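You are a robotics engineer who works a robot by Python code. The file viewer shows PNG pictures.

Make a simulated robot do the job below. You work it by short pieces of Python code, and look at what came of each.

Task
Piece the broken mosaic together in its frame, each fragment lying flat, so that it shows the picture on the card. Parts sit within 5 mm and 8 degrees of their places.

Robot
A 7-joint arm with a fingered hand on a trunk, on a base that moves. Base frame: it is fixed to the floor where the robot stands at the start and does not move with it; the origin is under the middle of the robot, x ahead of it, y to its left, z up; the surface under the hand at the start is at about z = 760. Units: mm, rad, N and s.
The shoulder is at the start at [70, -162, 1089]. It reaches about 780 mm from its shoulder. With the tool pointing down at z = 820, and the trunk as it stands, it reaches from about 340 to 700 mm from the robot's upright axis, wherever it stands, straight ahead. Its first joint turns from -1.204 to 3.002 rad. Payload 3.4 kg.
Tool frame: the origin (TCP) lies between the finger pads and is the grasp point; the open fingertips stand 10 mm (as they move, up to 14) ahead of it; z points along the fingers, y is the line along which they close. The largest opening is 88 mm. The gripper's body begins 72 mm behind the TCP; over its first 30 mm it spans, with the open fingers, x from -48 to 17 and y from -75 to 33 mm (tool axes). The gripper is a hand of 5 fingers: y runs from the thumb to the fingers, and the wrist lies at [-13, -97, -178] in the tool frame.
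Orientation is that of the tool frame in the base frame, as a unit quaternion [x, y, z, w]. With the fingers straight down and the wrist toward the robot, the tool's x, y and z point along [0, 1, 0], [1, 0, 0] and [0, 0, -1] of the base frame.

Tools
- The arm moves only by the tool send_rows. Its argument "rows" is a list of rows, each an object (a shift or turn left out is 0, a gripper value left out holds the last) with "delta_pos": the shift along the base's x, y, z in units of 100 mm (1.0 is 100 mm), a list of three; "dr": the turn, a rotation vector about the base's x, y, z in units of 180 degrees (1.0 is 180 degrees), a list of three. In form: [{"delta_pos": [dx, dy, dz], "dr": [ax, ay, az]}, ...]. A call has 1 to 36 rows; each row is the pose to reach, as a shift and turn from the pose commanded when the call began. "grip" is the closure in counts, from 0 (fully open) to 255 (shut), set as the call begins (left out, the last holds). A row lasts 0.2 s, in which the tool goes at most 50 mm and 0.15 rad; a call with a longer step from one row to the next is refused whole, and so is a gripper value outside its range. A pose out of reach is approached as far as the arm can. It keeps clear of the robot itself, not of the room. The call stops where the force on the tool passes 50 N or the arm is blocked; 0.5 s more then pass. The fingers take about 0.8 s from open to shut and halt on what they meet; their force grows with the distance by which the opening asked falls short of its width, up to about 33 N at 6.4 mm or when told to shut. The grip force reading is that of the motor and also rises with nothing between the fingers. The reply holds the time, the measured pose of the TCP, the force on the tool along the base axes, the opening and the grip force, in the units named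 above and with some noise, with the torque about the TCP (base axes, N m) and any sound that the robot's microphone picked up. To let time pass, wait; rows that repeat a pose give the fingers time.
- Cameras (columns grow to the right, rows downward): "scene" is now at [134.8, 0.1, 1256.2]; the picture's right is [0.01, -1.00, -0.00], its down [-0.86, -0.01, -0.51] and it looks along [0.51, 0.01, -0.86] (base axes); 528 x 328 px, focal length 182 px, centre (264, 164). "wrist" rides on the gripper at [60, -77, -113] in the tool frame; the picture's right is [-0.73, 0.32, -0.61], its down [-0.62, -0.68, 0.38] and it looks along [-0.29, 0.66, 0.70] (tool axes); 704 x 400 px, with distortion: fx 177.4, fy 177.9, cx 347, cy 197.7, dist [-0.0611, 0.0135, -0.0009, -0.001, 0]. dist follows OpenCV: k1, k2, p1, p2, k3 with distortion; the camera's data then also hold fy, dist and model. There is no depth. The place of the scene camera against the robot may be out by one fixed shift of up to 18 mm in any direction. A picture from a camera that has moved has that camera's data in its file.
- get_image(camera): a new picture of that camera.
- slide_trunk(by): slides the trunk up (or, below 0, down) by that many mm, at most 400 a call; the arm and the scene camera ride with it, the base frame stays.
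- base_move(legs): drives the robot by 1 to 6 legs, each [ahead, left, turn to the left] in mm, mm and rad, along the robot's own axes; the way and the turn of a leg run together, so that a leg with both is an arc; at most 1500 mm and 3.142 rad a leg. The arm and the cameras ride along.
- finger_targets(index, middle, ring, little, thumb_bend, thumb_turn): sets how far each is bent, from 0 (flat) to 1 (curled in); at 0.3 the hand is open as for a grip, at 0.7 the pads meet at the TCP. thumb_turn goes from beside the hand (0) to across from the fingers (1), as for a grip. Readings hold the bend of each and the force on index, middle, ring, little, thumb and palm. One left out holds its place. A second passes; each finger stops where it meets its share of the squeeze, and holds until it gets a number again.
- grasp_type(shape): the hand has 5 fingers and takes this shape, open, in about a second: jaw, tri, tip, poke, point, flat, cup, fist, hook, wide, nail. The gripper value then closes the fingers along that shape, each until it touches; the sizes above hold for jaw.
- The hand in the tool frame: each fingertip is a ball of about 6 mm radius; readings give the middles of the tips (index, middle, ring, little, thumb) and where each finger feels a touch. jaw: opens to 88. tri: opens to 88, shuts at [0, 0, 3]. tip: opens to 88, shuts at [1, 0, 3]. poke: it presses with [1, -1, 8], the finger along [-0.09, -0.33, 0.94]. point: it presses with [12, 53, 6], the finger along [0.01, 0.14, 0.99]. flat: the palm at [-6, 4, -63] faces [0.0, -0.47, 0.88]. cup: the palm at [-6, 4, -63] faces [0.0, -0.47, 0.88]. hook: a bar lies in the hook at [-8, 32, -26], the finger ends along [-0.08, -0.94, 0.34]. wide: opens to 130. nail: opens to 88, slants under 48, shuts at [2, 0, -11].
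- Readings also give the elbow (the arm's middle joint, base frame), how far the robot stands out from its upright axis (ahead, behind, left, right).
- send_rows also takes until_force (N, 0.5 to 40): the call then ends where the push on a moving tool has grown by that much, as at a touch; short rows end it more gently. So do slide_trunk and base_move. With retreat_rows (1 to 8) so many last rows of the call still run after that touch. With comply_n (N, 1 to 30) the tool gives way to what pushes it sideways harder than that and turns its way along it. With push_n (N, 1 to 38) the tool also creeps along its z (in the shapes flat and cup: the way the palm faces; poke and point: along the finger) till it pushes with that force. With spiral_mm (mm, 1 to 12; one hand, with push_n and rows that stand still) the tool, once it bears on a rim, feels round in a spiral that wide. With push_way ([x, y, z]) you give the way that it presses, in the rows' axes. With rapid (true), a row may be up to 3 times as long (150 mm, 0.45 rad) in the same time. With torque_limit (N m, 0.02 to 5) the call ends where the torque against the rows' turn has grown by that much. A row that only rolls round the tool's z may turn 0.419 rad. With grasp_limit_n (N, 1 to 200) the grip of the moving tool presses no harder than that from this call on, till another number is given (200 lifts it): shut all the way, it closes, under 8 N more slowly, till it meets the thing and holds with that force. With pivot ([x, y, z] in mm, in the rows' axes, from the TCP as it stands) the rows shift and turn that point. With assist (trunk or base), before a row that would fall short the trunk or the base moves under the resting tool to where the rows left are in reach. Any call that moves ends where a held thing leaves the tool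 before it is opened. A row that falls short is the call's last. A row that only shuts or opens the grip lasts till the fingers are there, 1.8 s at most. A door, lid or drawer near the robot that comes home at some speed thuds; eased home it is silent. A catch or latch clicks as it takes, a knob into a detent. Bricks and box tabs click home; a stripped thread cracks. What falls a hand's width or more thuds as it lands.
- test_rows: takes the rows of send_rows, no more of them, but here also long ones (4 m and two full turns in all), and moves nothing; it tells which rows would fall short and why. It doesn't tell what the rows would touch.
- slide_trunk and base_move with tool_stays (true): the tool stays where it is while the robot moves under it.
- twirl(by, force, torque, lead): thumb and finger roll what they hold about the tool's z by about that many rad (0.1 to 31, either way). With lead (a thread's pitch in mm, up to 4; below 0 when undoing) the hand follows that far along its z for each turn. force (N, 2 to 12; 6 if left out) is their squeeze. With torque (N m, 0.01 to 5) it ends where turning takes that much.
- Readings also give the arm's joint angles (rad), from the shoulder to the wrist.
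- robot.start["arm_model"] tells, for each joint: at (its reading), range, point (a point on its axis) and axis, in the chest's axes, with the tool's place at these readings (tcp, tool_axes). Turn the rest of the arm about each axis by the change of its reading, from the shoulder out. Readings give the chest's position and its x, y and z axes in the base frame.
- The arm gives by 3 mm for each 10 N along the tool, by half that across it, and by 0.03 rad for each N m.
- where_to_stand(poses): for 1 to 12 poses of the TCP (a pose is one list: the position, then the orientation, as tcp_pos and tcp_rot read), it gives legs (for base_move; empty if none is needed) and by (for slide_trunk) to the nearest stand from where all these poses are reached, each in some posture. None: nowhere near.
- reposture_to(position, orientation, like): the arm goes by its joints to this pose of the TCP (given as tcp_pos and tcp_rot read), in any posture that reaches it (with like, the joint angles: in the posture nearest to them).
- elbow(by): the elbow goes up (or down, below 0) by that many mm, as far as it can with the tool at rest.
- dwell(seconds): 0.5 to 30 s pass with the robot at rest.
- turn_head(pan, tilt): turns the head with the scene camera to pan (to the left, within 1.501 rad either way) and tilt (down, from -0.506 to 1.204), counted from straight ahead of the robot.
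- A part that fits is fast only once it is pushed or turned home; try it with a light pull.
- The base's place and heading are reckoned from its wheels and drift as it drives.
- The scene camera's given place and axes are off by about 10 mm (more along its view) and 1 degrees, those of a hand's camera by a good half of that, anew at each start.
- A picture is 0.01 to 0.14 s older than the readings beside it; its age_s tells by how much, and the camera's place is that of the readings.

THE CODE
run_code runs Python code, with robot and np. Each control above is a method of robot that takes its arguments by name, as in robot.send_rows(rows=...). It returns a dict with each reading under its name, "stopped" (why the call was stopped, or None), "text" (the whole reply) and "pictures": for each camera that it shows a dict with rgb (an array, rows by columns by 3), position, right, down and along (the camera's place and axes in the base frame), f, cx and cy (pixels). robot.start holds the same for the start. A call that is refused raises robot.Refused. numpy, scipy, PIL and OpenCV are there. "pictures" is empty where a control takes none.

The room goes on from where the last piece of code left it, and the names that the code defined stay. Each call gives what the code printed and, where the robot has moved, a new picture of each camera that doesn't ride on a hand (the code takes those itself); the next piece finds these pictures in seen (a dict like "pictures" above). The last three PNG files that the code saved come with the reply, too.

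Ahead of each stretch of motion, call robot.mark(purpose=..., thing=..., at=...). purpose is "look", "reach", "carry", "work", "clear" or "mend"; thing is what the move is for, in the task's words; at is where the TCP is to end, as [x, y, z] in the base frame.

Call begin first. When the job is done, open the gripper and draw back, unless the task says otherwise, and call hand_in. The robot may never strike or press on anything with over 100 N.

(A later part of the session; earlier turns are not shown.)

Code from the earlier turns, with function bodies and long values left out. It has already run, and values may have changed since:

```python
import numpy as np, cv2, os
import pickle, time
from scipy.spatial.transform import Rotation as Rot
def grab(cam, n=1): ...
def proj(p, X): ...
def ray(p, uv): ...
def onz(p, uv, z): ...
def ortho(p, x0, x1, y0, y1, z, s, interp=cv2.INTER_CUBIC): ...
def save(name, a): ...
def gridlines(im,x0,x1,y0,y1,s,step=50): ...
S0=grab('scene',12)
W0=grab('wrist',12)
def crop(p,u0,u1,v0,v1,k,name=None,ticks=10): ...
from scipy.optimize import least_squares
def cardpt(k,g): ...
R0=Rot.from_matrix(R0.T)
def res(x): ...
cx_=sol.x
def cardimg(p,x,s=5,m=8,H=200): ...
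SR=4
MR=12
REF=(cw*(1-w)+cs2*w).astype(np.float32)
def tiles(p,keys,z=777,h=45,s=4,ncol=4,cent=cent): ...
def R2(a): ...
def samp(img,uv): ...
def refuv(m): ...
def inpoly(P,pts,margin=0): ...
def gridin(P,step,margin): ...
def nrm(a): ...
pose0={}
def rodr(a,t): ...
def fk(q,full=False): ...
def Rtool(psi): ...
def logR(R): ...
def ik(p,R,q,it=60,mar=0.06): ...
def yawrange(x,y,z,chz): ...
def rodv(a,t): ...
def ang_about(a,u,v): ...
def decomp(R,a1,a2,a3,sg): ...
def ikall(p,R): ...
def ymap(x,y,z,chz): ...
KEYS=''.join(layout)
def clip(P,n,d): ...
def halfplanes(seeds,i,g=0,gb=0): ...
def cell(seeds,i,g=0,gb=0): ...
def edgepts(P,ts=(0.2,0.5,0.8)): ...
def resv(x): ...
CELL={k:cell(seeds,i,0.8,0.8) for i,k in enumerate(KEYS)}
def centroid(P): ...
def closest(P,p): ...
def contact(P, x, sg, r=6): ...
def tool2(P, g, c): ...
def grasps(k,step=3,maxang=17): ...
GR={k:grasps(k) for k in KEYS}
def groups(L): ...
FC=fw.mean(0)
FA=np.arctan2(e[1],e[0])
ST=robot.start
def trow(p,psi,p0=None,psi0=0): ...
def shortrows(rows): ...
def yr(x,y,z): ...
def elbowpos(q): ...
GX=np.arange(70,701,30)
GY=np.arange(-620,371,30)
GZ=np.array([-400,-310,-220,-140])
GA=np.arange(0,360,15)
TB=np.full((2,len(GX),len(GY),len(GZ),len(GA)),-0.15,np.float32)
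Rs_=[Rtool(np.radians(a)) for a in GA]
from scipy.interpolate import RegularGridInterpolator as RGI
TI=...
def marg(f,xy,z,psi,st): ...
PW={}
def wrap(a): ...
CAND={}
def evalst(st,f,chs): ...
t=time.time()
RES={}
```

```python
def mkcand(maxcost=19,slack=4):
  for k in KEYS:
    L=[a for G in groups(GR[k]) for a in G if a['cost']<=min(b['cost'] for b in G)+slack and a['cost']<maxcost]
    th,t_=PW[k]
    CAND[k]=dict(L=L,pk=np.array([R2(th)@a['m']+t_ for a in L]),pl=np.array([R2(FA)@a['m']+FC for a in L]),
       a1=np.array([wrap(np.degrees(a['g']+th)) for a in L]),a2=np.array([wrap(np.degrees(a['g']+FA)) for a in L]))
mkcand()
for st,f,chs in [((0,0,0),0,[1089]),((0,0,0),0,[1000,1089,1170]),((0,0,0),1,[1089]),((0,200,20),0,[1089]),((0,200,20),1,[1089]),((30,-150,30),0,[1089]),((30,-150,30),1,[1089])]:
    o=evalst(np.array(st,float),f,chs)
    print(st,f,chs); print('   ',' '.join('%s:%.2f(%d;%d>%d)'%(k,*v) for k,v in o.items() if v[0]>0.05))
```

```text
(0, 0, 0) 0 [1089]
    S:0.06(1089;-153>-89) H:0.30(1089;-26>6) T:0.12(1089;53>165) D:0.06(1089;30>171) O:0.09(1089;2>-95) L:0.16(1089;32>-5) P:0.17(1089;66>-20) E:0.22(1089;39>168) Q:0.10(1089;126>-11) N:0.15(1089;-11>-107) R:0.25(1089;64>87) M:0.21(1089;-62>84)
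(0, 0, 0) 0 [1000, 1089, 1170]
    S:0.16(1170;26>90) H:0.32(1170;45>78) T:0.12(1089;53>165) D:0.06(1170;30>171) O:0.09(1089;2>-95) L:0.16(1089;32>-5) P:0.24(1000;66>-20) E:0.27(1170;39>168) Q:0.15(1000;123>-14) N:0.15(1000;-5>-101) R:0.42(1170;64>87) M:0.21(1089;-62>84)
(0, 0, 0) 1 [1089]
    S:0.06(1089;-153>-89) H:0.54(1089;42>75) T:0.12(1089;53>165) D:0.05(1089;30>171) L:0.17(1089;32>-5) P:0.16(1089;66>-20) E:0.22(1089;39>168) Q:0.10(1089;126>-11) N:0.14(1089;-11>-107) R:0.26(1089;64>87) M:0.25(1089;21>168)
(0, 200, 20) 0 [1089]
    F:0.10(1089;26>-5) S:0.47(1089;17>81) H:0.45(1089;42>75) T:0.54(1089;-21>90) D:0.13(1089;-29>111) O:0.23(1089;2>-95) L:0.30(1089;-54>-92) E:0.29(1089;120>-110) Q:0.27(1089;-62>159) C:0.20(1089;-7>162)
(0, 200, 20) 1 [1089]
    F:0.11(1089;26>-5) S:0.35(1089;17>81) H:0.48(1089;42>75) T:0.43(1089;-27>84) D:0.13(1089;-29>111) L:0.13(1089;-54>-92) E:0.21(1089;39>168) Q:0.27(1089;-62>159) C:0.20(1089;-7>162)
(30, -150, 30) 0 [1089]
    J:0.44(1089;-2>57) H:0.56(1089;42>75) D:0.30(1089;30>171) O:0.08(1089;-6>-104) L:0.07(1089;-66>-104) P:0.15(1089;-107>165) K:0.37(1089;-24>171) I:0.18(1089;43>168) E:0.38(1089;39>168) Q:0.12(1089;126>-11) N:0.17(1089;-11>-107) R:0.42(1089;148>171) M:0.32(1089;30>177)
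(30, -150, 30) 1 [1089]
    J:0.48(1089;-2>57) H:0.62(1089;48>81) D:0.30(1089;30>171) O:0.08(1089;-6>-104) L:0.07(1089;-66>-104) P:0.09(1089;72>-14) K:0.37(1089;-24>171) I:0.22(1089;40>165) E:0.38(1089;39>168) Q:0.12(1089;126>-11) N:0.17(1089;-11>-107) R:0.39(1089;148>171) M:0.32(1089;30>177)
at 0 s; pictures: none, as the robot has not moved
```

```python
LOG=[]; SHOTS={}
class C: pass
cmd=C(); cmd.p=np.array(ST['tcp_pos'],float); cmd.psi=0.0; cmd.last=ST
def yaw_of(q):
    R=Rot.from_quat(q).as_matrix(); return np.degrees(np.arctan2(R[1,1],R[0,1]))
def tilt_of(q):
    R=Rot.from_quat(q).as_matrix(); return np.degrees(R[:2,2])
def brief(r):
    cmd.last=r; LOG.append({k:v for k,v in r.items() if k!='pictures'})
    print('t%.1f'%r['time_s'],'stop:',r['stopped'],'tcp',np.round(r['tcp_pos'],1),'yaw %.2f'%yaw_of(r['tcp_rot']),'tilt',tilt_of(r['tcp_rot']).round(2),'| cmd',cmd.p.round(1),round(cmd.psi,2),'| F',r['contact_force'],'w',r['width'],'gf',r['grasp_force'],'q',np.round(r['joint angles'],2))
    ex=[l for l in r['text'].split('\n') if any(s in l for s in('sound','short','thud','click','left the'))]
    if ex: print('   !!',ex)
def path(wps,vmax=42,wmax=7.8,p0=None,psi0=None,rad=35,acc=(0.45,0.8),dec=(0.3,0.6,0.85)):
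    # wps: list of (x,y,z,psi); rounded corners, eased ends
    P=np.array([np.r_[cmd.p if p0 is None else p0,cmd.psi if psi0 is None else psi0]]+[np.array(w,float) for w in wps])
    pts=[P[0]]
    for i in range(1,len(P)-1):
        a,b,c=P[i-1],P[i],P[i+1]
        fa=min(0.5,rad/max(1e-6,np.linalg.norm((b-a)[:3]))); fc=min(0.5,rad/max(1e-6,np.linalg.norm((c-b)[:3])))
        s_,e_=b+(a-b)*fa,b+(c-b)*fc
        pts+=[(1-t)**2*s_+2*t*(1-t)*b+t*t*e_ for t in np.linspace(0,1,12)]
    pts=np.array(pts+[P[-1]]); d=np.diff(pts,axis=0)
    s=np.r_[0,np.cumsum(np.maximum(np.linalg.norm(d[:,:3],axis=1)/vmax,np.abs(d[:,3])/wmax)+1e-9)]
    n=1
    while True:
        w=np.ones(n)
        for i,a in enumerate(acc[:n]): w[i]=min(w[i],a)
        for i,a in enumerate(dec[:n]): w[-1-i]=min(w[-1-i],a)
        if w.sum()>=s[-1]: break
        n+=1
    ss=np.cumsum(w)/w.sum()*s[-1]
    return np.stack([np.interp(ss,s,pts[:,j]) for j in range(4)],1)
def torows(Q): return [{'delta_pos':[float(v) for v in (q[:3]-cmd.p)/100],'dr':[0.,0.,float((q[3]-cmd.psi)/180)]} for q in Q]
def send(Q,**kw):
    r=robot.send_rows(rows=torows(Q),**kw)
    cmd.p=np.array(Q[-1][:3],float); cmd.psi=float(Q[-1][3])
    if r['stopped']:
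        cmd.p=np.array(r['tcp_pos'],float); cmd.psi+=wrap(yaw_of(r['tcp_rot'])-cmd.psi)
    brief(r); return r
def shot(name,n=8):
    p=grab('wrist',n); p.pop('all'); p['read']={k:v for k,v in cmd.last.items() if k!='pictures'}; p['cmd']=np.r_[cmd.p,cmd.psi]
    SHOTS[name]=p; pickle.dump(p,open('shot_%s.pkl'%name,'wb')); return p
def show(p,name,k=2): save(name,cv2.resize(p['rgb'],None,fx=k,fy=k,interpolation=cv2.INTER_CUBIC))
W0.pop('all',None); W0['read']={k:v for k,v in ST.items() if k!='pictures'}; SHOTS['start']=W0
Q=path([(560,-70,900,-26)]); print(len(Q),shortrows(torows(Q)+torows([np.array([595,-97,775,-26.])])))
robot.mark(purpose='reach',thing='mosaic fragment H (left border)',at=[595,-97,778])
r=robot.grasp_type(shape='tri'); brief(r); print(r['fingertips'],r['bend'])
r=send(Q,grip=50); print(r['text'])
p=shot('H0'); show(p,'w.png')
```

```text
9 ([], 'every row is in reach')
t0.9 stop: None tcp [ 449.6   74.7 1086.2] yaw -0.16 tilt [-0.16  0.16] | cmd [ 449.9   74.5 1086.5] 0.0 | F [0.7, 0.1, -0.2] w 86.2 gf 0.1 q [ 2.34  0.18 -1.81  1.79 -1.5   1.33 -1.55]
[[7.6, 49.2, 2.1], [-6.4, 50.1, 3.0], [-21.1, -5.7, -42.5], [-31.8, -7.6, -46.7], [0.8, -49.8, 1.2]] [0.31, 0.3, 0.92, 0.93, 0.3, 0.97]
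t4.0 stop: None tcp [559.4 -67.1 900.5] yaw -25.83 tilt [0.1  0.06] | cmd [560. -70. 900.] -26.0 | F [0.8, 0.3, 0.0] w 70.3 gf 0.0 q [ 2.05  0.29 -2.29  1.73 -1.86  1.12 -1.18]
time_s: 4.0
tcp_pos: [559.4, -67.1, 900.5]
tcp_rot: [0.847, 0.531, 0.001, 0.0]
contact_force: [0.8, 0.3, 0.0]
ft_torque: [0.0, -0.01, 0.0]
width: 70.3
grasp_force: 0.0
shape: tri
bend: [0.38, 0.38, 0.95, 0.96, 0.38, 0.98]
finger forces: [0.1, 0.1, 0.1, 0.0, 0.0, 0.0]
fingertips: [[7.8, 41.0, 3.0], [-7.1, 40.8, 2.7], [-22.0, -6.4, -45.7], [-31.4, -7.2, -51.6], [0.2, -41.4, 2.8]]
joint angles: [2.049, 0.286, -2.288, 1.726, -1.857, 1.124, -1.18]
elbow: [348.7, -228.0, 1214.1]
joints allow a turn about the tool's z of: [0.873, -1.047]
trunk travel left (down, up): [-575.0, 365.0]
robot x, y, heading: [0.6, 1.4, 0.004]
stands out: [615.0, 261.0, 261.0, 299.0]
chest position: [1.0, -1.9, 1089.2]
chest axes: [[1.0, 0.0, -0.001], [0.0, 1.0, 0.0011], [0.001, -0.0011, 1.0]]
head pan, tilt: [0.012, 1.04]
at 4 s; pictures: scene, w.png
```

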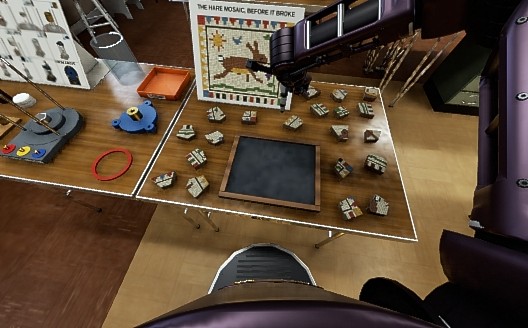

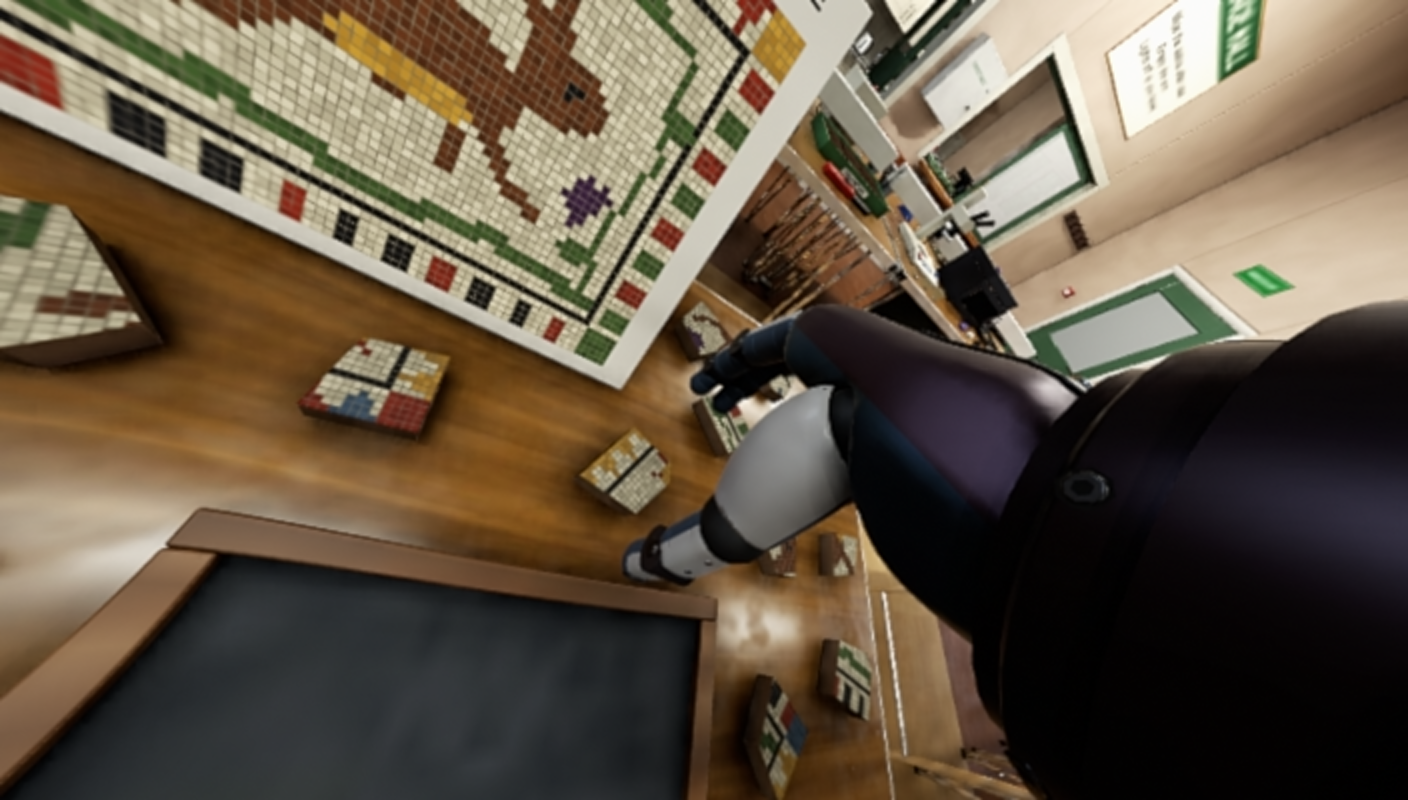

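```python
p=SHOTS['H0']
# card pose in world from the start wrist picture, scaled 1.26 about that camera
sc=1.26; Rc=(Rot.from_rotvec(cx_[6:9])*R0); oc=W0['position']+sc*(cx_[9:12]-W0['position'])
def cardX(x,m,Rb=Rc,ob=oc): return (Rot.from_rotvec(x[:3]/100)*Rb).apply(np.c_[m*sc,np.zeros(len(m))])+ob+x[3:6]
def fitcard(p,x0,ref,region,blurs=(3,1.5)):
    x=x0.copy()
    g=np.stack(np.meshgrid(np.arange(-127,127,1.),np.arange(-102,102,1.)),-1).reshape(-1,2); g=g[region(g)]
    for b in blurs:
        uv=proj(p,cardX(x,g)); ok=(uv[:,0]>4)&(uv[:,0]<p['rgb'].shape[1]-4)&(uv[:,1]>4)&(uv[:,1]<p['rgb'].shape[0]-4); gg=g[ok]
        rv=samp(cv2.GaussianBlur(ref,(0,0),b*SR*0.6),refuv(gg)); im=cv2.GaussianBlur(p['rgb'],(0,0),b*0.8)
        def f(x):
            v=samp(im,proj(p,cardX(x,gg))); A=np.c_[rv,np.ones(len(rv))]
            return (v-A@np.linalg.lstsq(A,v,rcond=None)[0]).ravel()
        def jac(x): return np.stack([(f(x+e*0.2)-f(x-e*0.2))/0.4 for e in np.eye(6)],1)
        s=least_squares(f,x,jac,loss='soft_l1',f_scale=10,max_nfev=25); x=s.x; print(b,x,s.fun.std())
    return x
xc=fitcard(p,np.zeros(6),REF,lambda g:np.ones(len(g),bool),(6,3,1.5))
def cardrect(p,x,s=6,m=4):
    U,V=np.meshgrid(-125-m+(np.arange(int((250+2*m)*s))+0.5)/s,100+m-(np.arange(int((200+2*m)*s))+0.5)/s)
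    uv=proj(p,cardX(x,np.c_[U.ravel(),V.ravel()])).reshape(U.shape+(2,)).astype(np.float32)
    return cv2.remap(p['rgb'],uv[...,0],uv[...,1],cv2.INTER_CUBIC)
save('cr.png',cardrect(p,xc))
save('o.png',gridlines(ortho(p,420,680,-200,220,777,3.5),420,680,-200,220,3.5))
```

```text
6 [-0.49  0.27  0.23 -4.32  0.11  1.45] 8.115454350299968
3 [-0.38  0.02  0.21 -4.91 -0.09  1.89] 8.401588713088959
1.5 [-0.38  0.13  0.13 -4.94 -0.17  1.95] 10.250754857978949
at 4 s; pictures: cr.png, o.png
```

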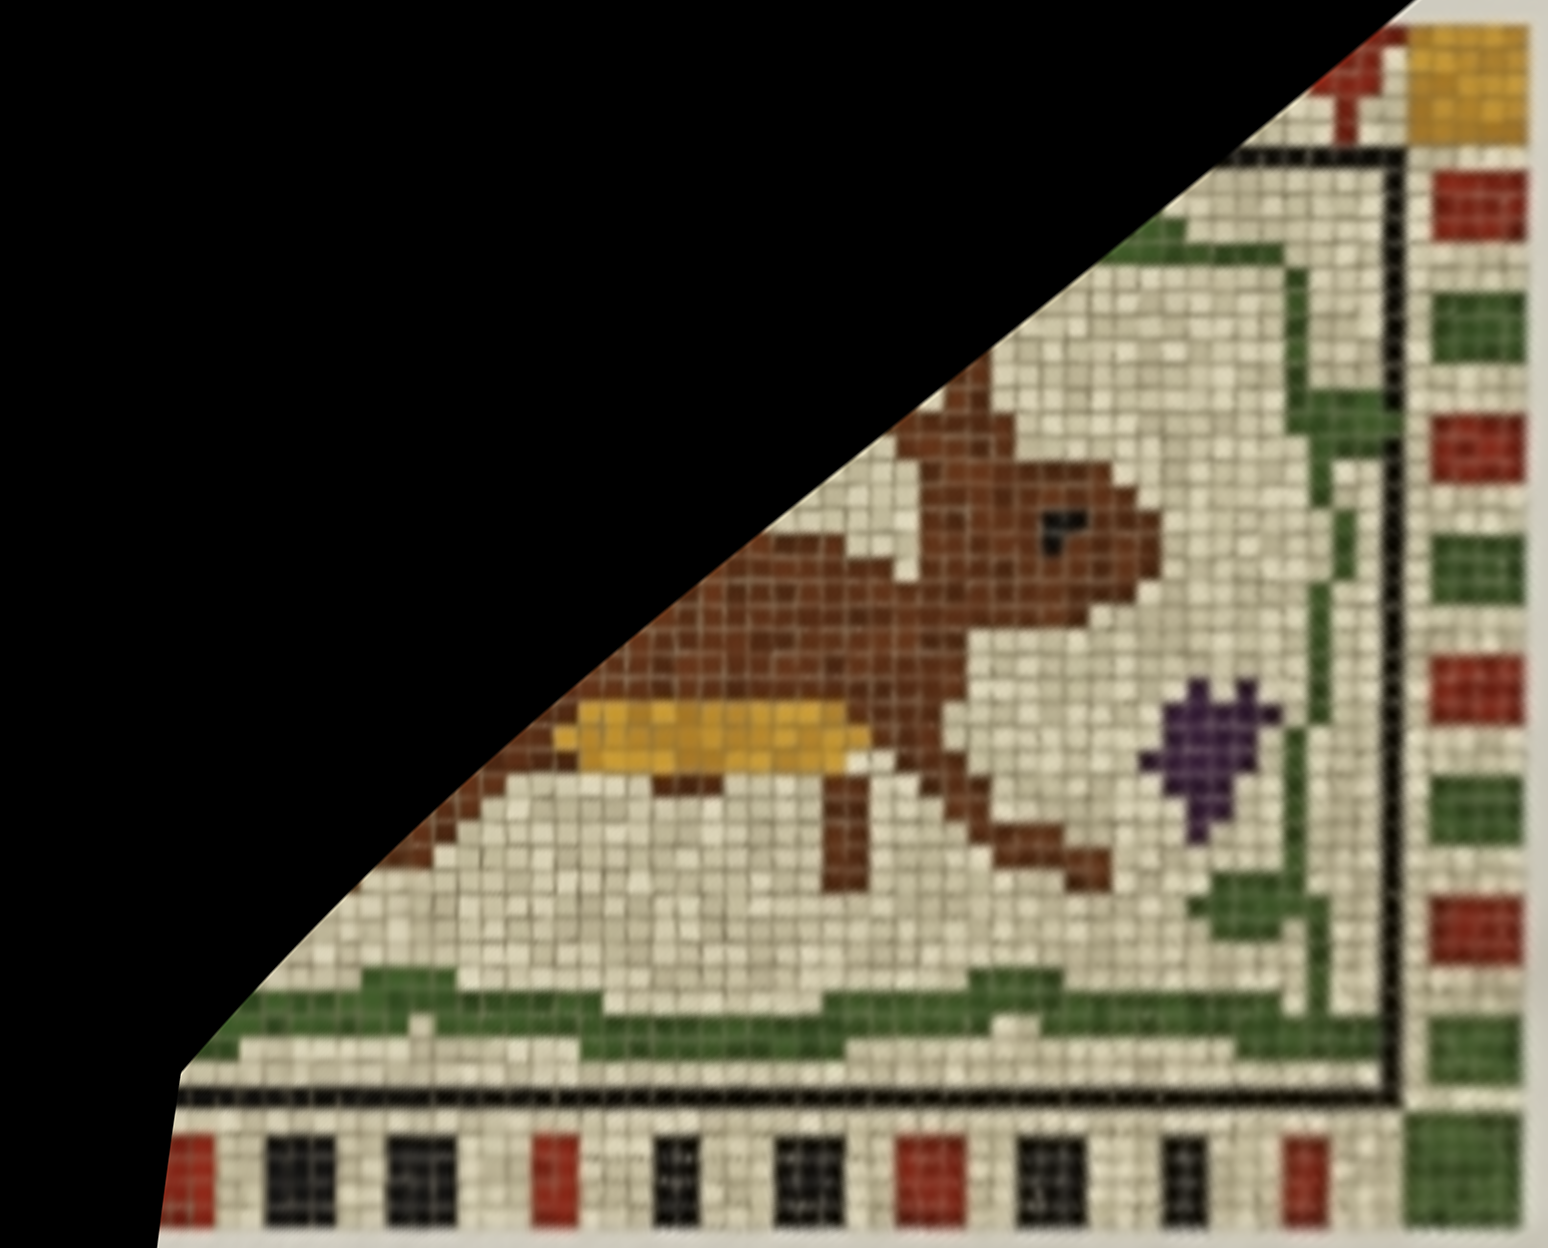

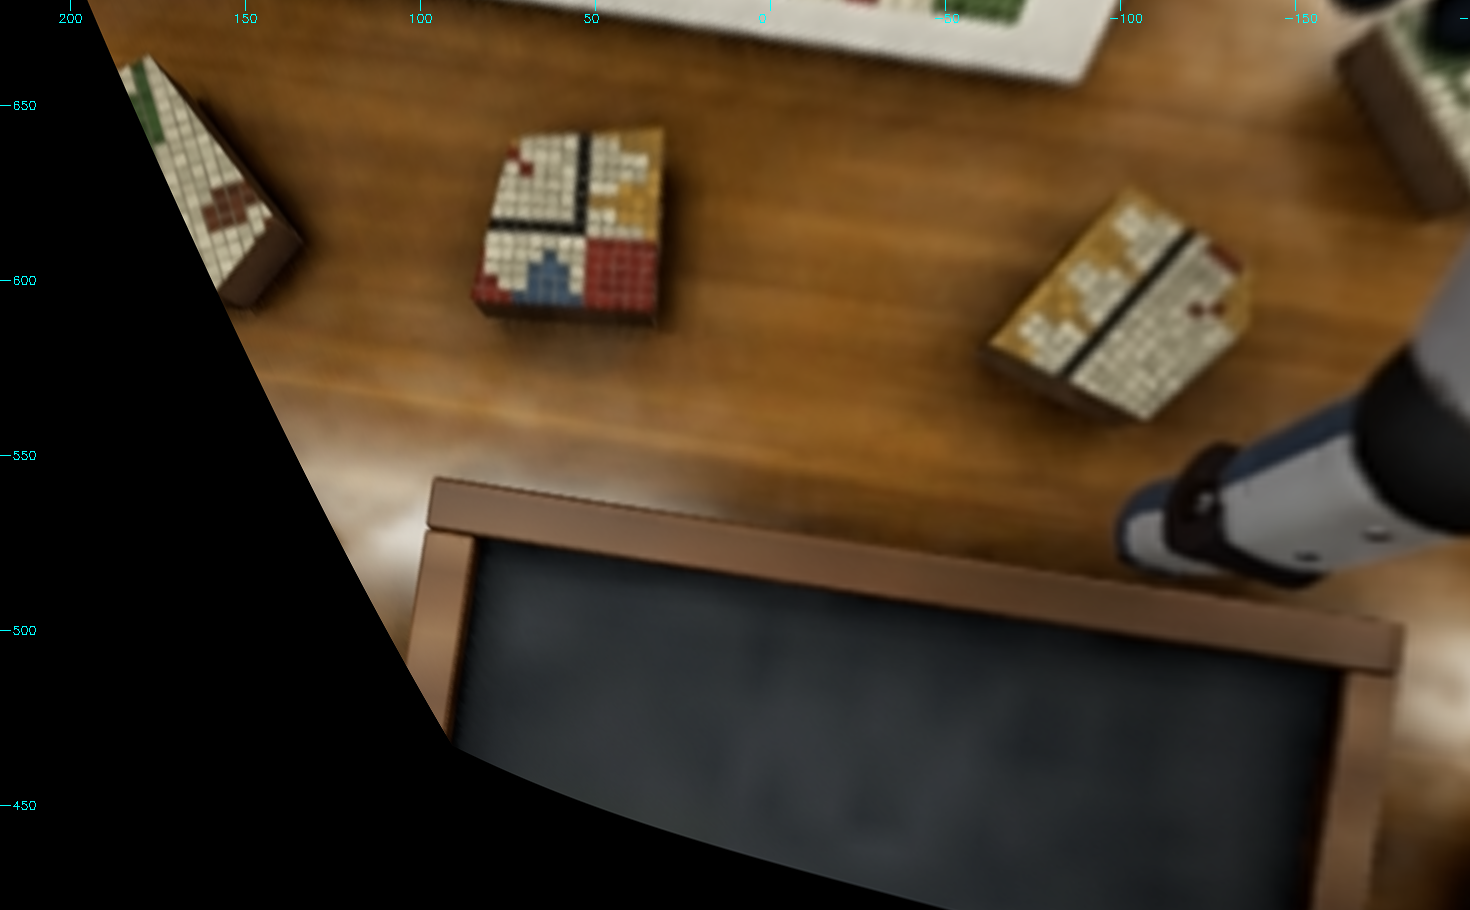

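```python
cr=cardrect(p,xc).mean(2); hp=cr-cv2.GaussianBlur(cr,(0,0),8); mk=cv2.erode((cr>110).astype(np.uint8),np.ones((13,13)))>0
U,V=np.meshgrid(-129+(np.arange(cr.shape[1])+0.5)/6,104-(np.arange(cr.shape[0])+0.5)/6); mk&=(abs(U)<124)&(abs(V)<99)
for nm,X,L in (('u',U,250),('v',V,200)):
    ns=np.arange(45,70,0.05); a=np.array([(hp[mk]*np.exp(2j*np.pi*n*(X[mk]+L/2)/L)).sum() for n in ns]); i=abs(a).argmax(); print(nm,ns[i],np.degrees(np.angle(-a[i])))
S1=grab('scene',4); S1.pop('all')
NU,NV=62,50; TU,TV=250/NU,200/NV
import scipy.sparse as sp, scipy.sparse.linalg as spl
def tileidx(m): 
    iu=np.floor((m[...,0]+125)/TU).astype(int); iv=np.floor((100-m[...,1])/TV).astype(int)
    ok=(iu>=0)&(iu<NU)&(iv>=0)&(iv<NV); return np.where(ok,iv*NU+iu,NU*NV)
def card_system(p,R,o,scale,maskfn,sig):
    H,W=p['rgb'].shape[:2]; uv=np.stack(np.meshgrid(np.arange(2,W-2),np.arange(2,H-2)),-1).reshape(-1,2).astype(float)
    Rm=R.as_matrix()
    def back(uv):
        d=ray(p,uv)@Rm; c=(np.asarray(p['position'])-o)@Rm; t=-c[2]/d[...,2]; return (c[:2]+d[...,:2]*t[...,None])/scale,t
    m,t=back(uv); ok=(t>0)&(abs(m[:,0])<127)&(abs(m[:,1])<102); ok&=maskfn(m,uv); uv=uv[ok]
    off=np.stack(np.meshgrid(np.linspace(-2,2,9),np.linspace(-2,2,9)),-1).reshape(-1,2); w=np.exp(-(off**2).sum(1)/2); w/=w.sum()
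    mm,_=back(uv[:,None]+off*sig); idx=tileidx(mm)
    A=sp.csr_matrix((np.tile(w,len(uv)),(np.repeat(np.arange(len(uv)),81),idx.ravel())),shape=(len(uv),NU*NV+1))
    return A,p['rgb'][uv[:,1].astype(int),uv[:,0].astype(int)]
A1,b1=card_system(p,Rot.from_rotvec(xc[:3]/100)*Rc,oc+xc[3:],sc,lambda m,uv:np.ones(len(m),bool),0.85)
A0,b0=card_system(W0,Rot.from_rotvec(cx_[6:9])*R0,cx_[9:12],1,lambda m,uv:m[:,0]<52,0.85)
As,bs=card_system(S0,Rot.from_rotvec(cx_[:3])*R0,cx_[3:6],1,lambda m,uv:m[:,0]>10,0.5)
cu=-125+(np.arange(NU)+0.5)*TU; cv_=100-(np.arange(NV)+0.5)*TV; TC=np.stack(np.meshgrid(cu,cv_),-1).reshape(-1,2)
prior=np.vstack([samp(REF,refuv(TC)),[[215,213,200]]])
def colfit(b,pred):
    B=np.c_[b,np.ones(len(b))]; return B@np.linalg.lstsq(B,pred,rcond=None)[0]
b1c=colfit(b1,A1@prior); bsc=colfit(bs,As@prior)
A=sp.vstack([A0,A1,0.4*As]).tocsr(); b=np.vstack([b0,b1,0.4*bsc])
def solve(prior,lam): 
    N=(A.T@A+lam*sp.eye(A.shape[1])).tocsc(); return spl.splu(N).solve(A.T@b+lam*prior)
T1=solve(prior,0.01)
save('tl.png',cv2.resize(T1[:-1].reshape(NV,NU,3),None,fx=18,fy=18,interpolation=cv2.INTER_NEAREST))
```

```text
u 61.74999999999905 -53.98345708990278
v 49.79999999999973 -110.24026727975539
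at 4 s; pictures: tl.png
```

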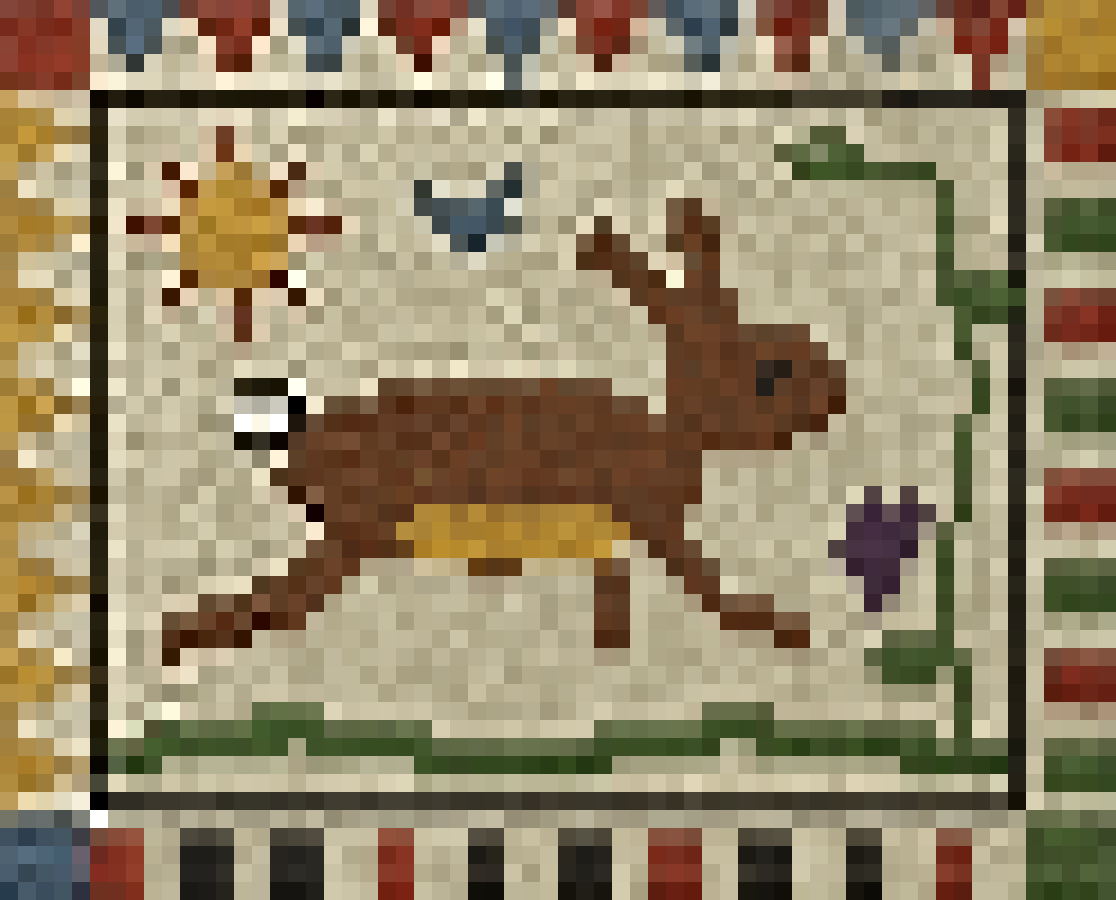

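```python
PAL=np.array([[190,182,152],[95,55,32],[130,42,28],[180,135,48],[62,84,40],[70,95,115],[30,28,24],[62,38,62],[225,224,215.]])
def classify(T):
    Wt=np.array([[.5,.5,.5],[1.3,-1.3,0],[.6,.6,-1.2]]); d=(((T[:,None]-PAL[None])@Wt.T)**2).sum(2)
    white=np.zeros(len(T),bool); white[:-1]=(abs(TC[:,0]+66)<9)&(abs(TC[:,1]-8)<6); white[-1]=True
    d[~white,8]=1e9
    pur=np.zeros(len(T),bool); pur[:-1]=(abs(TC[:,0]-72)<16)&(abs(TC[:,1]+22)<18); d[~pur,7]=1e9
    sun=np.zeros(len(T),bool); sun[:-1]=(TC[:,1]>22)&(TC[:,0]<0)|(abs(TC[:,1])>78)|(abs(TC[:,0])>103); d[sun,1]=1e9; d[~sun,2]=1e9
    return d.argmin(1)
def render(T,grout=(120,112,92),gw=0.5,s=SR):
    ss=3; U,V=np.meshgrid((np.arange(int((250+2*MR)*s*ss))+0.5)/(s*ss)-125-MR,100+MR-(np.arange(int((200+2*MR)*s*ss))+0.5)/(s*ss))
    idx=tileidx(np.stack([U,V],-1)); im=T[idx].astype(np.float32)
    du=abs(((U+125)/TU+0.5)%1-0.5)*TU; dv=abs(((100-V)/TV+0.5)%1-0.5)*TV
    a=np.clip((gw/2-np.minimum(du,dv))*s*ss+0.5,0,1)*(idx<NU*NV); im=im*(1-a[...,None])+a[...,None]*np.array(grout)
    return cv2.resize(im.astype(np.float32),None,fx=1/ss,fy=1/ss,interpolation=cv2.INTER_AREA)
def fitplane(p,R,o,scale,g,ref,blurs):
    x=np.zeros(6); X=lambda x,g:(Rot.from_rotvec(x[:3]/100)*R).apply(np.c_[g*scale,np.zeros(len(g))])+o+x[3:]
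    for b in blurs:
        uv=proj(p,X(x,g)); ok=(uv[:,0]>4)&(uv[:,0]<p['rgb'].shape[1]-4)&(uv[:,1]>4)&(uv[:,1]<p['rgb'].shape[0]-4); gg=g[ok]
        rv=samp(cv2.GaussianBlur(ref,(0,0),b*SR),refuv(gg)); Aa=np.c_[rv,np.ones(len(rv))]; Pi=np.linalg.pinv(Aa)
        def f(x):
            v=samp(p['rgb'],proj(p,X(x,gg))); return (v-Aa@(Pi@v)).ravel()
        s=least_squares(f,x,lambda x:np.stack([(f(x+e*0.2)-f(x-e*0.2))/0.4 for e in np.eye(6)],1),loss='soft_l1',f_scale=10,max_nfev=25); x=s.x
    print(x,s.fun.std()); return Rot.from_rotvec(x[:3]/100)*R,o+x[3:]
gall=np.stack(np.meshgrid(np.arange(-127,127,.7),np.arange(-102,102,.7)),-1).reshape(-1,2)
cp={'H0':(Rot.from_rotvec(xc[:3]/100)*Rc,oc+xc[3:]),'W0':(Rot.from_rotvec(cx_[6:9])*R0,cx_[9:12]),'S0':(Rot.from_rotvec(cx_[:3])*R0,cx_[3:6])}
Tt=T1
for it in range(2):
    cl=classify(Tt); prior=PAL[cl]; RS=render(prior+0.3*(Tt-prior))
    cp['H0']=fitplane(p,*cp['H0'],sc,gall,RS,(1.2,0.6))
    cp['W0']=fitplane(W0,*cp['W0'],1,gall[gall[:,0]<52],RS,(1.8,))
    cp['S0']=fitplane(S0,*cp['S0'],1,gall[gall[:,0]>10],RS,(1.3,))
    A1,b1=card_system(p,*cp['H0'],sc,lambda m,uv:np.ones(len(m),bool),0.7)
    A0,b0=card_system(W0,*cp['W0'],1,lambda m,uv:m[:,0]<52,0.75)
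    As,bs=card_system(S0,*cp['S0'],1,lambda m,uv:m[:,0]>10,0.5)
    A=sp.vstack([A0,A1,0.3*As]).tocsr(); b=np.vstack([b0,b1,0.3*colfit(bs,As@prior)])
    Tt=solve(prior,0.02)
cl=classify(Tt); prior=PAL[cl]; Tt=solve(prior,0.15)
RS=render(Tt); save('rs.png',RS)
```

```text
[ 0.13 -1.22  0.18 -1.89  0.06 -0.15] 9.459876667158579
[-0.02 -0.35 -0.33 -1.76  0.09  0.58] 7.5607360853885615
[ 0.71 -4.72  1.29 -3.77  0.28  1.65] 12.643476745093468
[-0.05  0.06 -0.1  -0.14 -0.01  0.02] 10.236602520393868
[ 0.34 -0.26  0.46 -1.    0.03  0.61] 8.519933552567595
[-0.3  -0.39 -0.52 -1.07 -0.06  0.52] 13.613058825439175
at 4 s; pictures: rs.png
```

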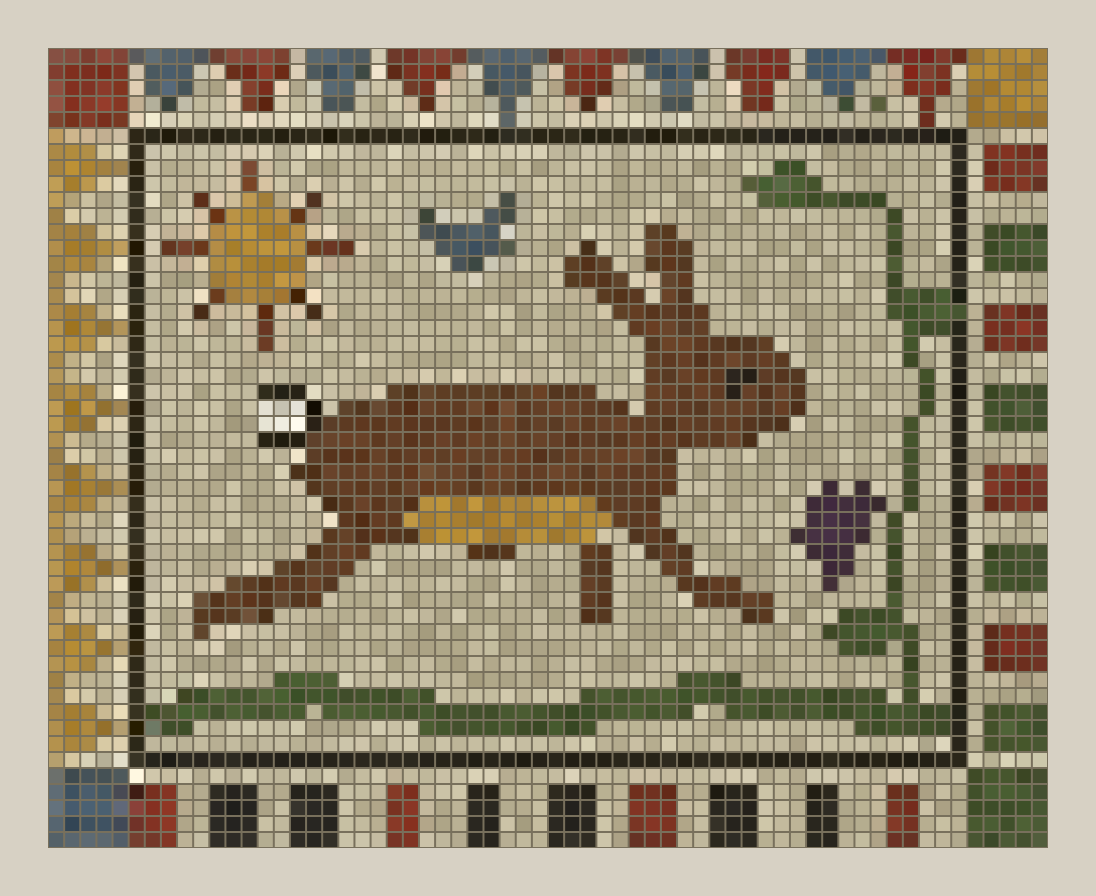

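```python
for (u,v) in [(74,86),(83,86),(-99,-70)]:
    i=tileidx(np.array([u,v],float)); Tt[i]=PAL[5] if u==74 else (PAL[0] if u==83 else PAL[4])
RS=render(Tt)
_bl={}
def refblur(s):
    s=round(max(0.3,min(4,s))*5)/5
    if s not in _bl: _bl[s]=cv2.GaussianBlur(RS,(0,0),s*SR)
    return _bl[s]
CEN={k:centroid(CELL[k]) for k in KEYS}
CAL=np.zeros(6); MS=1.0
def camT(p,cal=None):
    cal=CAL if cal is None else cal
    R=np.array([p['right'],p['down'],p['along']]).T; u,_,vt=np.linalg.svd(R); R=u@vt
    T=np.eye(4); T[:3,:3]=R@cv2.Rodrigues(np.array(cal[:3])/100)[0]; T[:3,3]=np.asarray(p['position'])+R@cal[3:]; return T
def withT(p,T):
    q={k:p[k] for k in('rgb','f','cx','cy','fy','dist') if k in p}; q.update(position=T[:3,3],right=T[:3,0],down=T[:3,1],along=T[:3,2]); return q
def pcal(p): return withT(p,camT(p))
def planarT(th,x,y,z):
    T=np.eye(4); T[:2,:2]=R2(th); T[:3,3]=x,y,z; return T
def expT(x):
    T=np.eye(4); T[:3,:3]=cv2.Rodrigues(np.array(x[:3],float)/100)[0]; T[:3,3]=x[3:]; return T
def logT(T): return np.r_[logR(np.ascontiguousarray(T[:3,:3]))*100,T[:3,3]]
inv=np.linalg.inv
def tf(T,X): return X@T[:3,:3].T+T[:3,3]
def handmask(p):
    m=np.zeros((400,704),np.uint8)
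    body=np.array([(818,300),(880,312),(1085,372),(1160,338),(1408,290),(1408,800),(1015,800),(965,640),(900,590),(845,515),(800,540),(745,570),(700,530),(710,475),(745,420),(795,380),(780,345),(795,315)])/2
    cv2.fillPoly(m,[body.astype(np.int32)],1)
    if 'read' in p:
        rd=p['read']; Rt=Rot.from_quat(rd['tcp_rot']).as_matrix(); q=pcal(p); ft=np.array(rd['fingertips'])
        for i,base,r1,r2 in((4,(366,268),8.5,17),(0,(392,172),9,13),(1,(388,190),9,13)):
            X=Rt@ft[i]+rd['tcp_pos']; uv=proj(q,X); r=r1*177/((X-q['position'])@q['along'])
            for t in np.linspace(0,1,25):
                c=uv*(1-t)+np.array(base)*t; cv2.circle(m,(int(c[0]),int(c[1])),int(r*(1-t)+r2*t+3*np.sin(np.pi*t)),1,-1)
    return m
def align(p,k,Tw,dof=6,blurs=(2.5,1.0,0),mask=None,inset=2.0,minpts=250,occl=None):
    """Tw: world pose of piece (origin: centroid of top face). returns refined pose, Hessian, quality"""
    q=pcal(p); mask=handmask(p) if mask is None else mask
    g=gridin(CELL[k],0.8,inset); G=np.c_[(g-CEN[k])*MS,np.zeros(len(g))]
    idx=list(range(6)) if dof==6 else [2,3,4]
    for b in blurs:
        Xw=tf(Tw,G); zc=(Xw-q['position'])@q['along']
        if zc.min()<25: return None
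        uv=proj(q,Xw); rr=np.linalg.norm((uv-[q['cx'],q['cy']]),axis=1)
        ok=(uv[:,0]>2)&(uv[:,0]<701)&(uv[:,1]>2)&(uv[:,1]<397)&(zc/np.linalg.norm(Xw-q['position'],axis=1)>0.36)
        ok[ok]&=mask[uv[ok,1].round().astype(int),uv[ok,0].round().astype(int)]==0
        if occl is not None: ok&=~occl(Xw)
        if ok.sum()<minpts: return None
        c=G[ok].mean(0); Jm=(proj(q,tf(Tw,c+np.array([[1,0,0],[0,1,0.]])))-proj(q,tf(Tw,c[None]))); mmpx=1/np.sqrt(abs(np.linalg.det(Jm)))
        sp_=b/mmpx; im=cv2.GaussianBlur(q['rgb'],(0,0),sp_) if sp_>0.3 else q['rgb']
        if b>1.2: ok&=inpoly(CELL[k],g,inset+b*0.6)
        if ok.sum()<50: return None
        rv=samp(refblur(np.hypot(b,0.75*mmpx)),refuv(g[ok])); Gk=G[ok]; w=np.ones(len(Gk))
        Aa=np.zeros((len(Gk),3,10)); lum=rv.mean(1)/150
        for ch in range(3): Aa[:,ch,ch]=rv[:,ch]; Aa[:,ch,3+ch]=1
        Aa[:,:,6]=rv*Gk[:,:1]/30; Aa[:,:,7]=rv*Gk[:,1:2]/30; Aa[:,:,8]=rv.mean(1)[:,None]; Aa[:,:,9]=(lum**2)[:,None]*100
        Aa=Aa.reshape(-1,10)
        for it in range(12 if b>0 else 8):
            S=lambda x:samp(im,proj(q,tf(Tw@expT(x),Gk))).ravel()
            v=S(np.zeros(6)); st=np.array([1.5,1.5,1.5,.35,.35,.35])*max(1,b/1.5)
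            J=np.stack([(S(np.eye(6)[i]*st[i])-S(-np.eye(6)[i]*st[i]))/(2*st[i]) for i in idx],1)
            W=np.repeat(w,3)[:,None]; AW=Aa*W; Pi=np.linalg.solve(AW.T@AW+1e-3*np.eye(10),AW.T)
            r=v-Aa@(Pi@(v*W[:,0])); Jp=J*W-AW@(Pi@(J*W))
            e=np.linalg.norm(r.reshape(-1,3),axis=1); s=max(3,np.median(e)); 
            H=Jp.T@Jp; dx=-np.linalg.solve(H+1e-4*np.diag(np.diag(H)),Jp.T@(r*W[:,0]))
            dx*=min(1,max(1,b)/max(1e-9,np.abs(dx/np.array([4,4,4,1,1,1.])[idx]).max()))
            x=np.zeros(6); x[idx]=dx; Tw=Tw@expT(x); w=1/np.sqrt(1+(e/(2*s))**2)
            if np.abs(dx).max()<0.01 and it>1: break
    J=np.stack([(S(np.eye(6)[i]*st[i])-S(-np.eye(6)[i]*st[i]))/(2*st[i]) for i in range(6)],1); Jp=J*W-AW@(Pi@(J*W))
    vv=v.reshape(-1,3); ncc=float((nrm(vv)*nrm(rv)).sum())
    neff=min(1,(0.8/mmpx)**2)/8
    return dict(T=Tw,Tc=inv(camT(p))@Tw,H=Jp.T@Jp/(s*s)*neff,ncc=ncc,n=int(ok.sum()),frac=ok.sum()/len(g),mmpx=mmpx,k=k)
def desc(T): return 'th %.2f xyz %s tilt %s'%(np.degrees(np.arctan2(T[1,0],T[0,0])),T[:3,3].round(2),np.degrees(T[:2,2]).round(1))
ZT=777.0
POSE={k:planarT(PW[k][0],*(R2(PW[k][0])@CEN[k]+PW[k][1]),ZT) for k in KEYS}
def track(p,k,T0,**kw):
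    a=align(p,k,T0,3,(4,2.5,1.2),**kw)
    if a is None: return None
    return align(p,k,a['T'],6,(1.0,0),**kw)
OBS={}
for nm in ('start','H0'):
    p=SHOTS[nm]; mk=handmask(p)
    if nm=='start': cv2.fillPoly(mk,[np.array([(300,310),(300,280),(370,215),(380,280)],np.int32)],1)
    for k in KEYS:
        a=track(p,k,POSE[k],mask=mk)
        if a and a['frac']>0.35:
            print(nm,k,'ncc %.2f frac %.2f mmpx %.2f'%(a['ncc'],a['frac'],a['mmpx']),desc(a['T']),'sd',np.sqrt(np.diag(inv(a['H']))).round(2))
            if a['ncc']>0.88: OBS[(nm,k,0)]=a
im=p['rgb'].copy(); im[mk>0]=im[mk>0]*0.6+[0,80,0]; save('w.png',cv2.resize(im,None,fx=2,fy=2))
```

```text
start B ncc 0.98 frac 1.00 mmpx 2.89 th 86.25 xyz [621.11  55.26 776.62] tilt [0.  0.7] sd [1.62 1.83 0.72 0.14 0.47 0.78]
start F ncc 0.97 frac 1.00 mmpx 1.10 th -67.17 xyz [367.86 291.81 780.34] tilt [-0.3  1. ] sd [1.75 1.08 0.29 0.26 0.09 0.68]
start A ncc 0.98 frac 1.00 mmpx 2.70 th 16.83 xyz [632.61 181.02 775.71] tilt [ 0.8 -0.9] sd [1.04 1.13 0.37 0.51 0.09 0.81]
start D ncc 0.99 frac 1.00 mmpx 2.14 th 121.28 xyz [525.47 170.43 778.51] tilt [ 0.9 -2.2] sd [1.46 2.26 0.72 0.17 0.32 0.9 ]
start O ncc 0.99 frac 0.97 mmpx 3.56 th -1.11 xyz [ 553.71 -266.33  774.6 ] tilt [ 0.7 -2.4] sd [2.46 2.75 1.39 0.66 1.35 1.32]
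start G ncc 0.98 frac 1.00 mmpx 1.27 th 126.84 xyz [351.22 194.85 778.32] tilt [-2.7  0.9] sd [1.48 1.33 0.24 0.09 0.04 0.47]
start P ncc 0.98 frac 1.00 mmpx 3.90 th -10.07 xyz [ 538.64 -371.49  773.17] tilt [ 2.  -3.1] sd [2.69 2.87 2.43 1.09 1.96 1.58]
start E ncc 0.99 frac 1.00 mmpx 1.67 th 132.67 xyz [443.97 215.05 776.1 ] tilt [-0.5 -0.2] sd [1.34 1.39 0.17 0.03 0.13 0.53]
start Q ncc 0.96 frac 1.00 mmpx 2.58 th 40.36 xyz [ 407.41 -233.74  780.81] tilt [-2.8 -0.5] sd [2.1  2.63 1.59 0.64 0.81 1.14]
start C ncc 0.99 frac 1.00 mmpx 2.05 th 91.17 xyz [546.52 267.   777.35] tilt [-1.  -0.3] sd [1.05 1.13 0.43 0.23 0.3  0.75]
start N ncc -0.47 frac 0.71 mmpx 5.21 th -32.49 xyz [ 681.49 -369.85  778.9 ] tilt [11.4 -8. ] sd [6.26 5.23 7.57 5.65 2.65 2.64]
start R ncc 0.97 frac 1.00 mmpx 3.02 th -121.43 xyz [ 427.1  -341.91  778.11] tilt [-0.1 -0.3] sd [1.08 0.85 0.88 0.6  0.47 0.65]
H0 B ncc 0.98 frac 1.00 mmpx 1.05 th 86.53 xyz [616.44  54.57 779.27] tilt [-0.3  0. ] sd [0.61 0.59 0.19 0.06 0.13 0.31]
H0 H ncc 0.96 frac 1.00 mmpx 1.61 th -131.48 xyz [ 590.8  -102.32  778.12] tilt [0.1 0.8] sd [0.69 0.82 0.2  0.09 0.29 0.51]
H0 P ncc 0.55 frac 1.00 mmpx 3.22 th -56.90 xyz [ 546.54 -375.54  771.25] tilt [15.1 -3.2] sd [5.84 5.48 5.85 5.19 2.24 2.74]
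H0 I ncc 0.97 frac 0.99 mmpx 2.80 th 136.12 xyz [ 760.07 -183.19  779.48] tilt [-0.6  0.3] sd [0.84 0.61 0.68 0.89 0.12 0.67]
H0 Q ncc 0.96 frac 1.00 mmpx 1.59 th 38.20 xyz [ 405.18 -236.37  780.54] tilt [1.3 0.9] sd [0.89 1.1  0.82 0.71 0.4  0.72]
H0 R ncc 0.97 frac 1.00 mmpx 2.30 th -121.32 xyz [ 424.14 -344.69  779.22] tilt [-0.3  0.3] sd [0.49 0.43 0.36 0.63 0.21 0.42]
at 4 s; pictures: w.png
```

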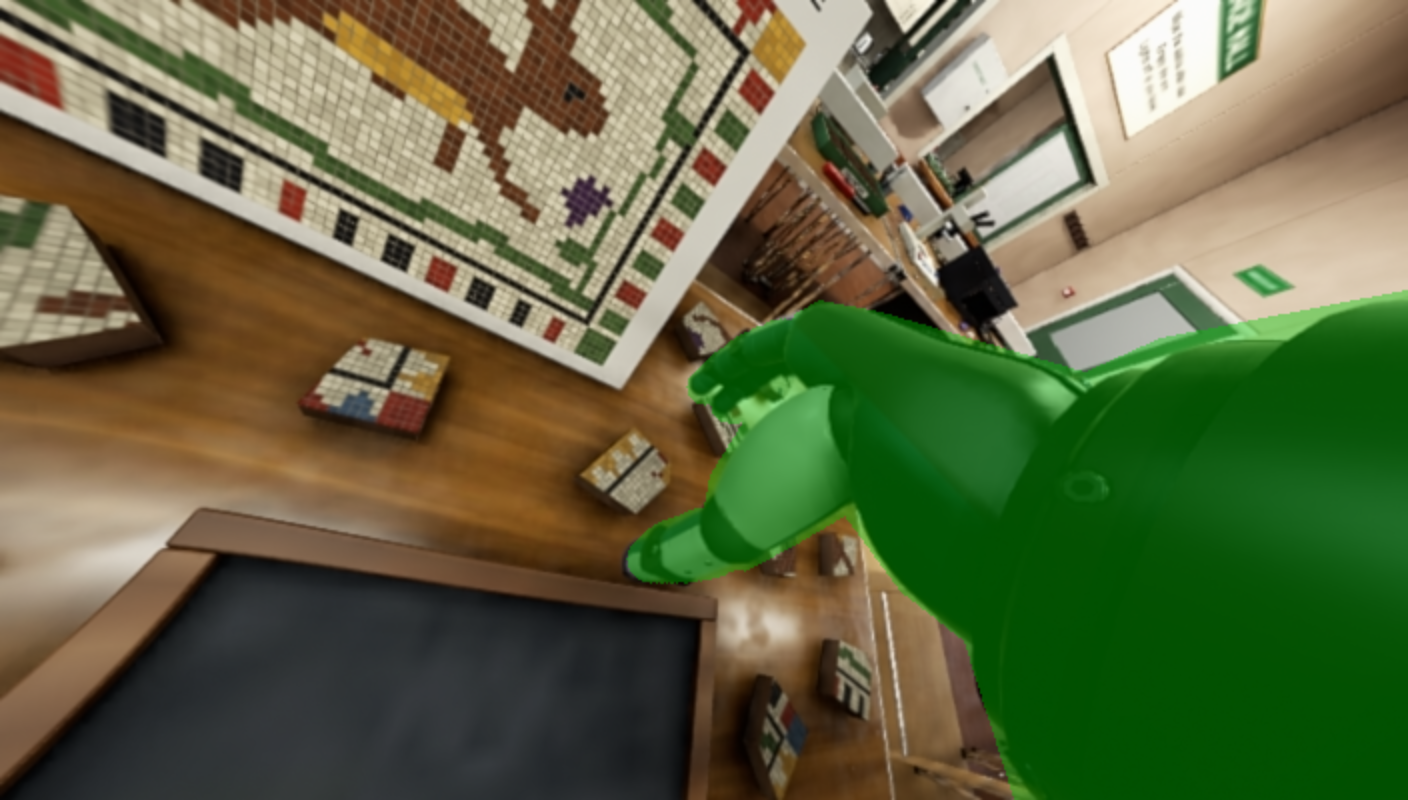

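```python
for (nm,k,e),a in OBS.items():
    T=a['T']; POSE[k]=planarT(np.arctan2(T[1,0],T[0,0]),T[0,3],T[1,3],778.5)
def getgrasp(k,gdeg):
    return min(GR[k],key=lambda a:abs(wrap(np.degrees(a['g'])-gdeg))+0.01*a['cost'])
def yawT(T): return np.degrees(np.arctan2(T[1,0],T[0,0]))
def grasp_pose(k,gr,T=None,near=None):
    T=POSE[k] if T is None else T; near=cmd.psi if near is None else near
    xy=tf(T,np.r_[(gr['m']-CEN[k])*MS,0])[:2]; a=np.degrees(gr['g'])+yawT(T); return xy,near+wrap(a-near)
gr=getgrasp('H',102); xy,a=grasp_pose('H',gr); print(gr,xy,a)
off=np.array(cmd.last['tcp_pos'])-cmd.p
r=send(path([(xy[0]-off[0],xy[1]-off[1],812,a)]))
p=shot('H1'); show(p,'w.png')
def survey(nm,keys=KEYS,ep=None,minfrac=0.35,quiet=False,occl=None):
    p=SHOTS[nm]; mk=handmask(p); out={}
    for k in keys:
        if np.linalg.norm(POSE[k][:3,3]-p['position'])>420: continue
        a=track(p,k,POSE[k],mask=mk,occl=occl)
        if a and a['frac']>minfrac:
            good=a['ncc']>0.86 and np.linalg.norm(a['T'][:2,2])<0.12
            if not quiet: print(nm,k,'ok ' if good else 'BAD','ncc %.2f frac %.2f mmpx %.2f'%(a['ncc'],a['frac'],a['mmpx']),desc(a['T']))
            if good: OBS[(nm,k,EPOCH[k])]=a; out[k]=a
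    return out
EPOCH={k:0 for k in KEYS}
o=survey('H1')
```

```text
{'g': np.float64(1.7802358370342162), 'o': np.float64(0.0), 'an': np.float64(3.1304932027148493), 'cost': np.float64(3.1304932027148493), 'w': np.float64(52.85722019062152), 'm': array([-100.9 ,   21.73])} [ 591.09 -102.48] -29.48087396475503
t5.4 stop: None tcp [ 591.8 -102.1  811.9] yaw -29.43 tilt [-0.24 -0.27] | cmd [ 591.7 -105.4  812. ] -29.48 | F [-0.2, -1.0, 0.6] w 70.3 gf 0.0 q [ 1.76  0.34 -2.24  1.53 -2.06  1.12 -1.2 ]
H1 B ok  ncc 0.98 frac 0.86 mmpx 0.43 th 86.28 xyz [616.26  54.67 777.85] tilt [-0.7  0.3]
H1 H ok  ncc 0.95 frac 0.94 mmpx 1.04 th -131.42 xyz [ 589.73 -101.64  777.84] tilt [-0.8  0.2]
H1 O ok  ncc 0.99 frac 0.91 mmpx 1.86 th -0.16 xyz [ 548.61 -263.77  778.07] tilt [-0.5 -0.2]
H1 I ok  ncc 0.98 frac 1.00 mmpx 2.27 th 135.74 xyz [ 758.41 -182.62  778.93] tilt [-0.5  0.6]
H1 R ok  ncc 0.95 frac 1.00 mmpx 1.89 th -121.56 xyz [ 423.49 -342.94  777.78] tilt [-0.3  0.1]
at 5 s; pictures: scene, w.png
```

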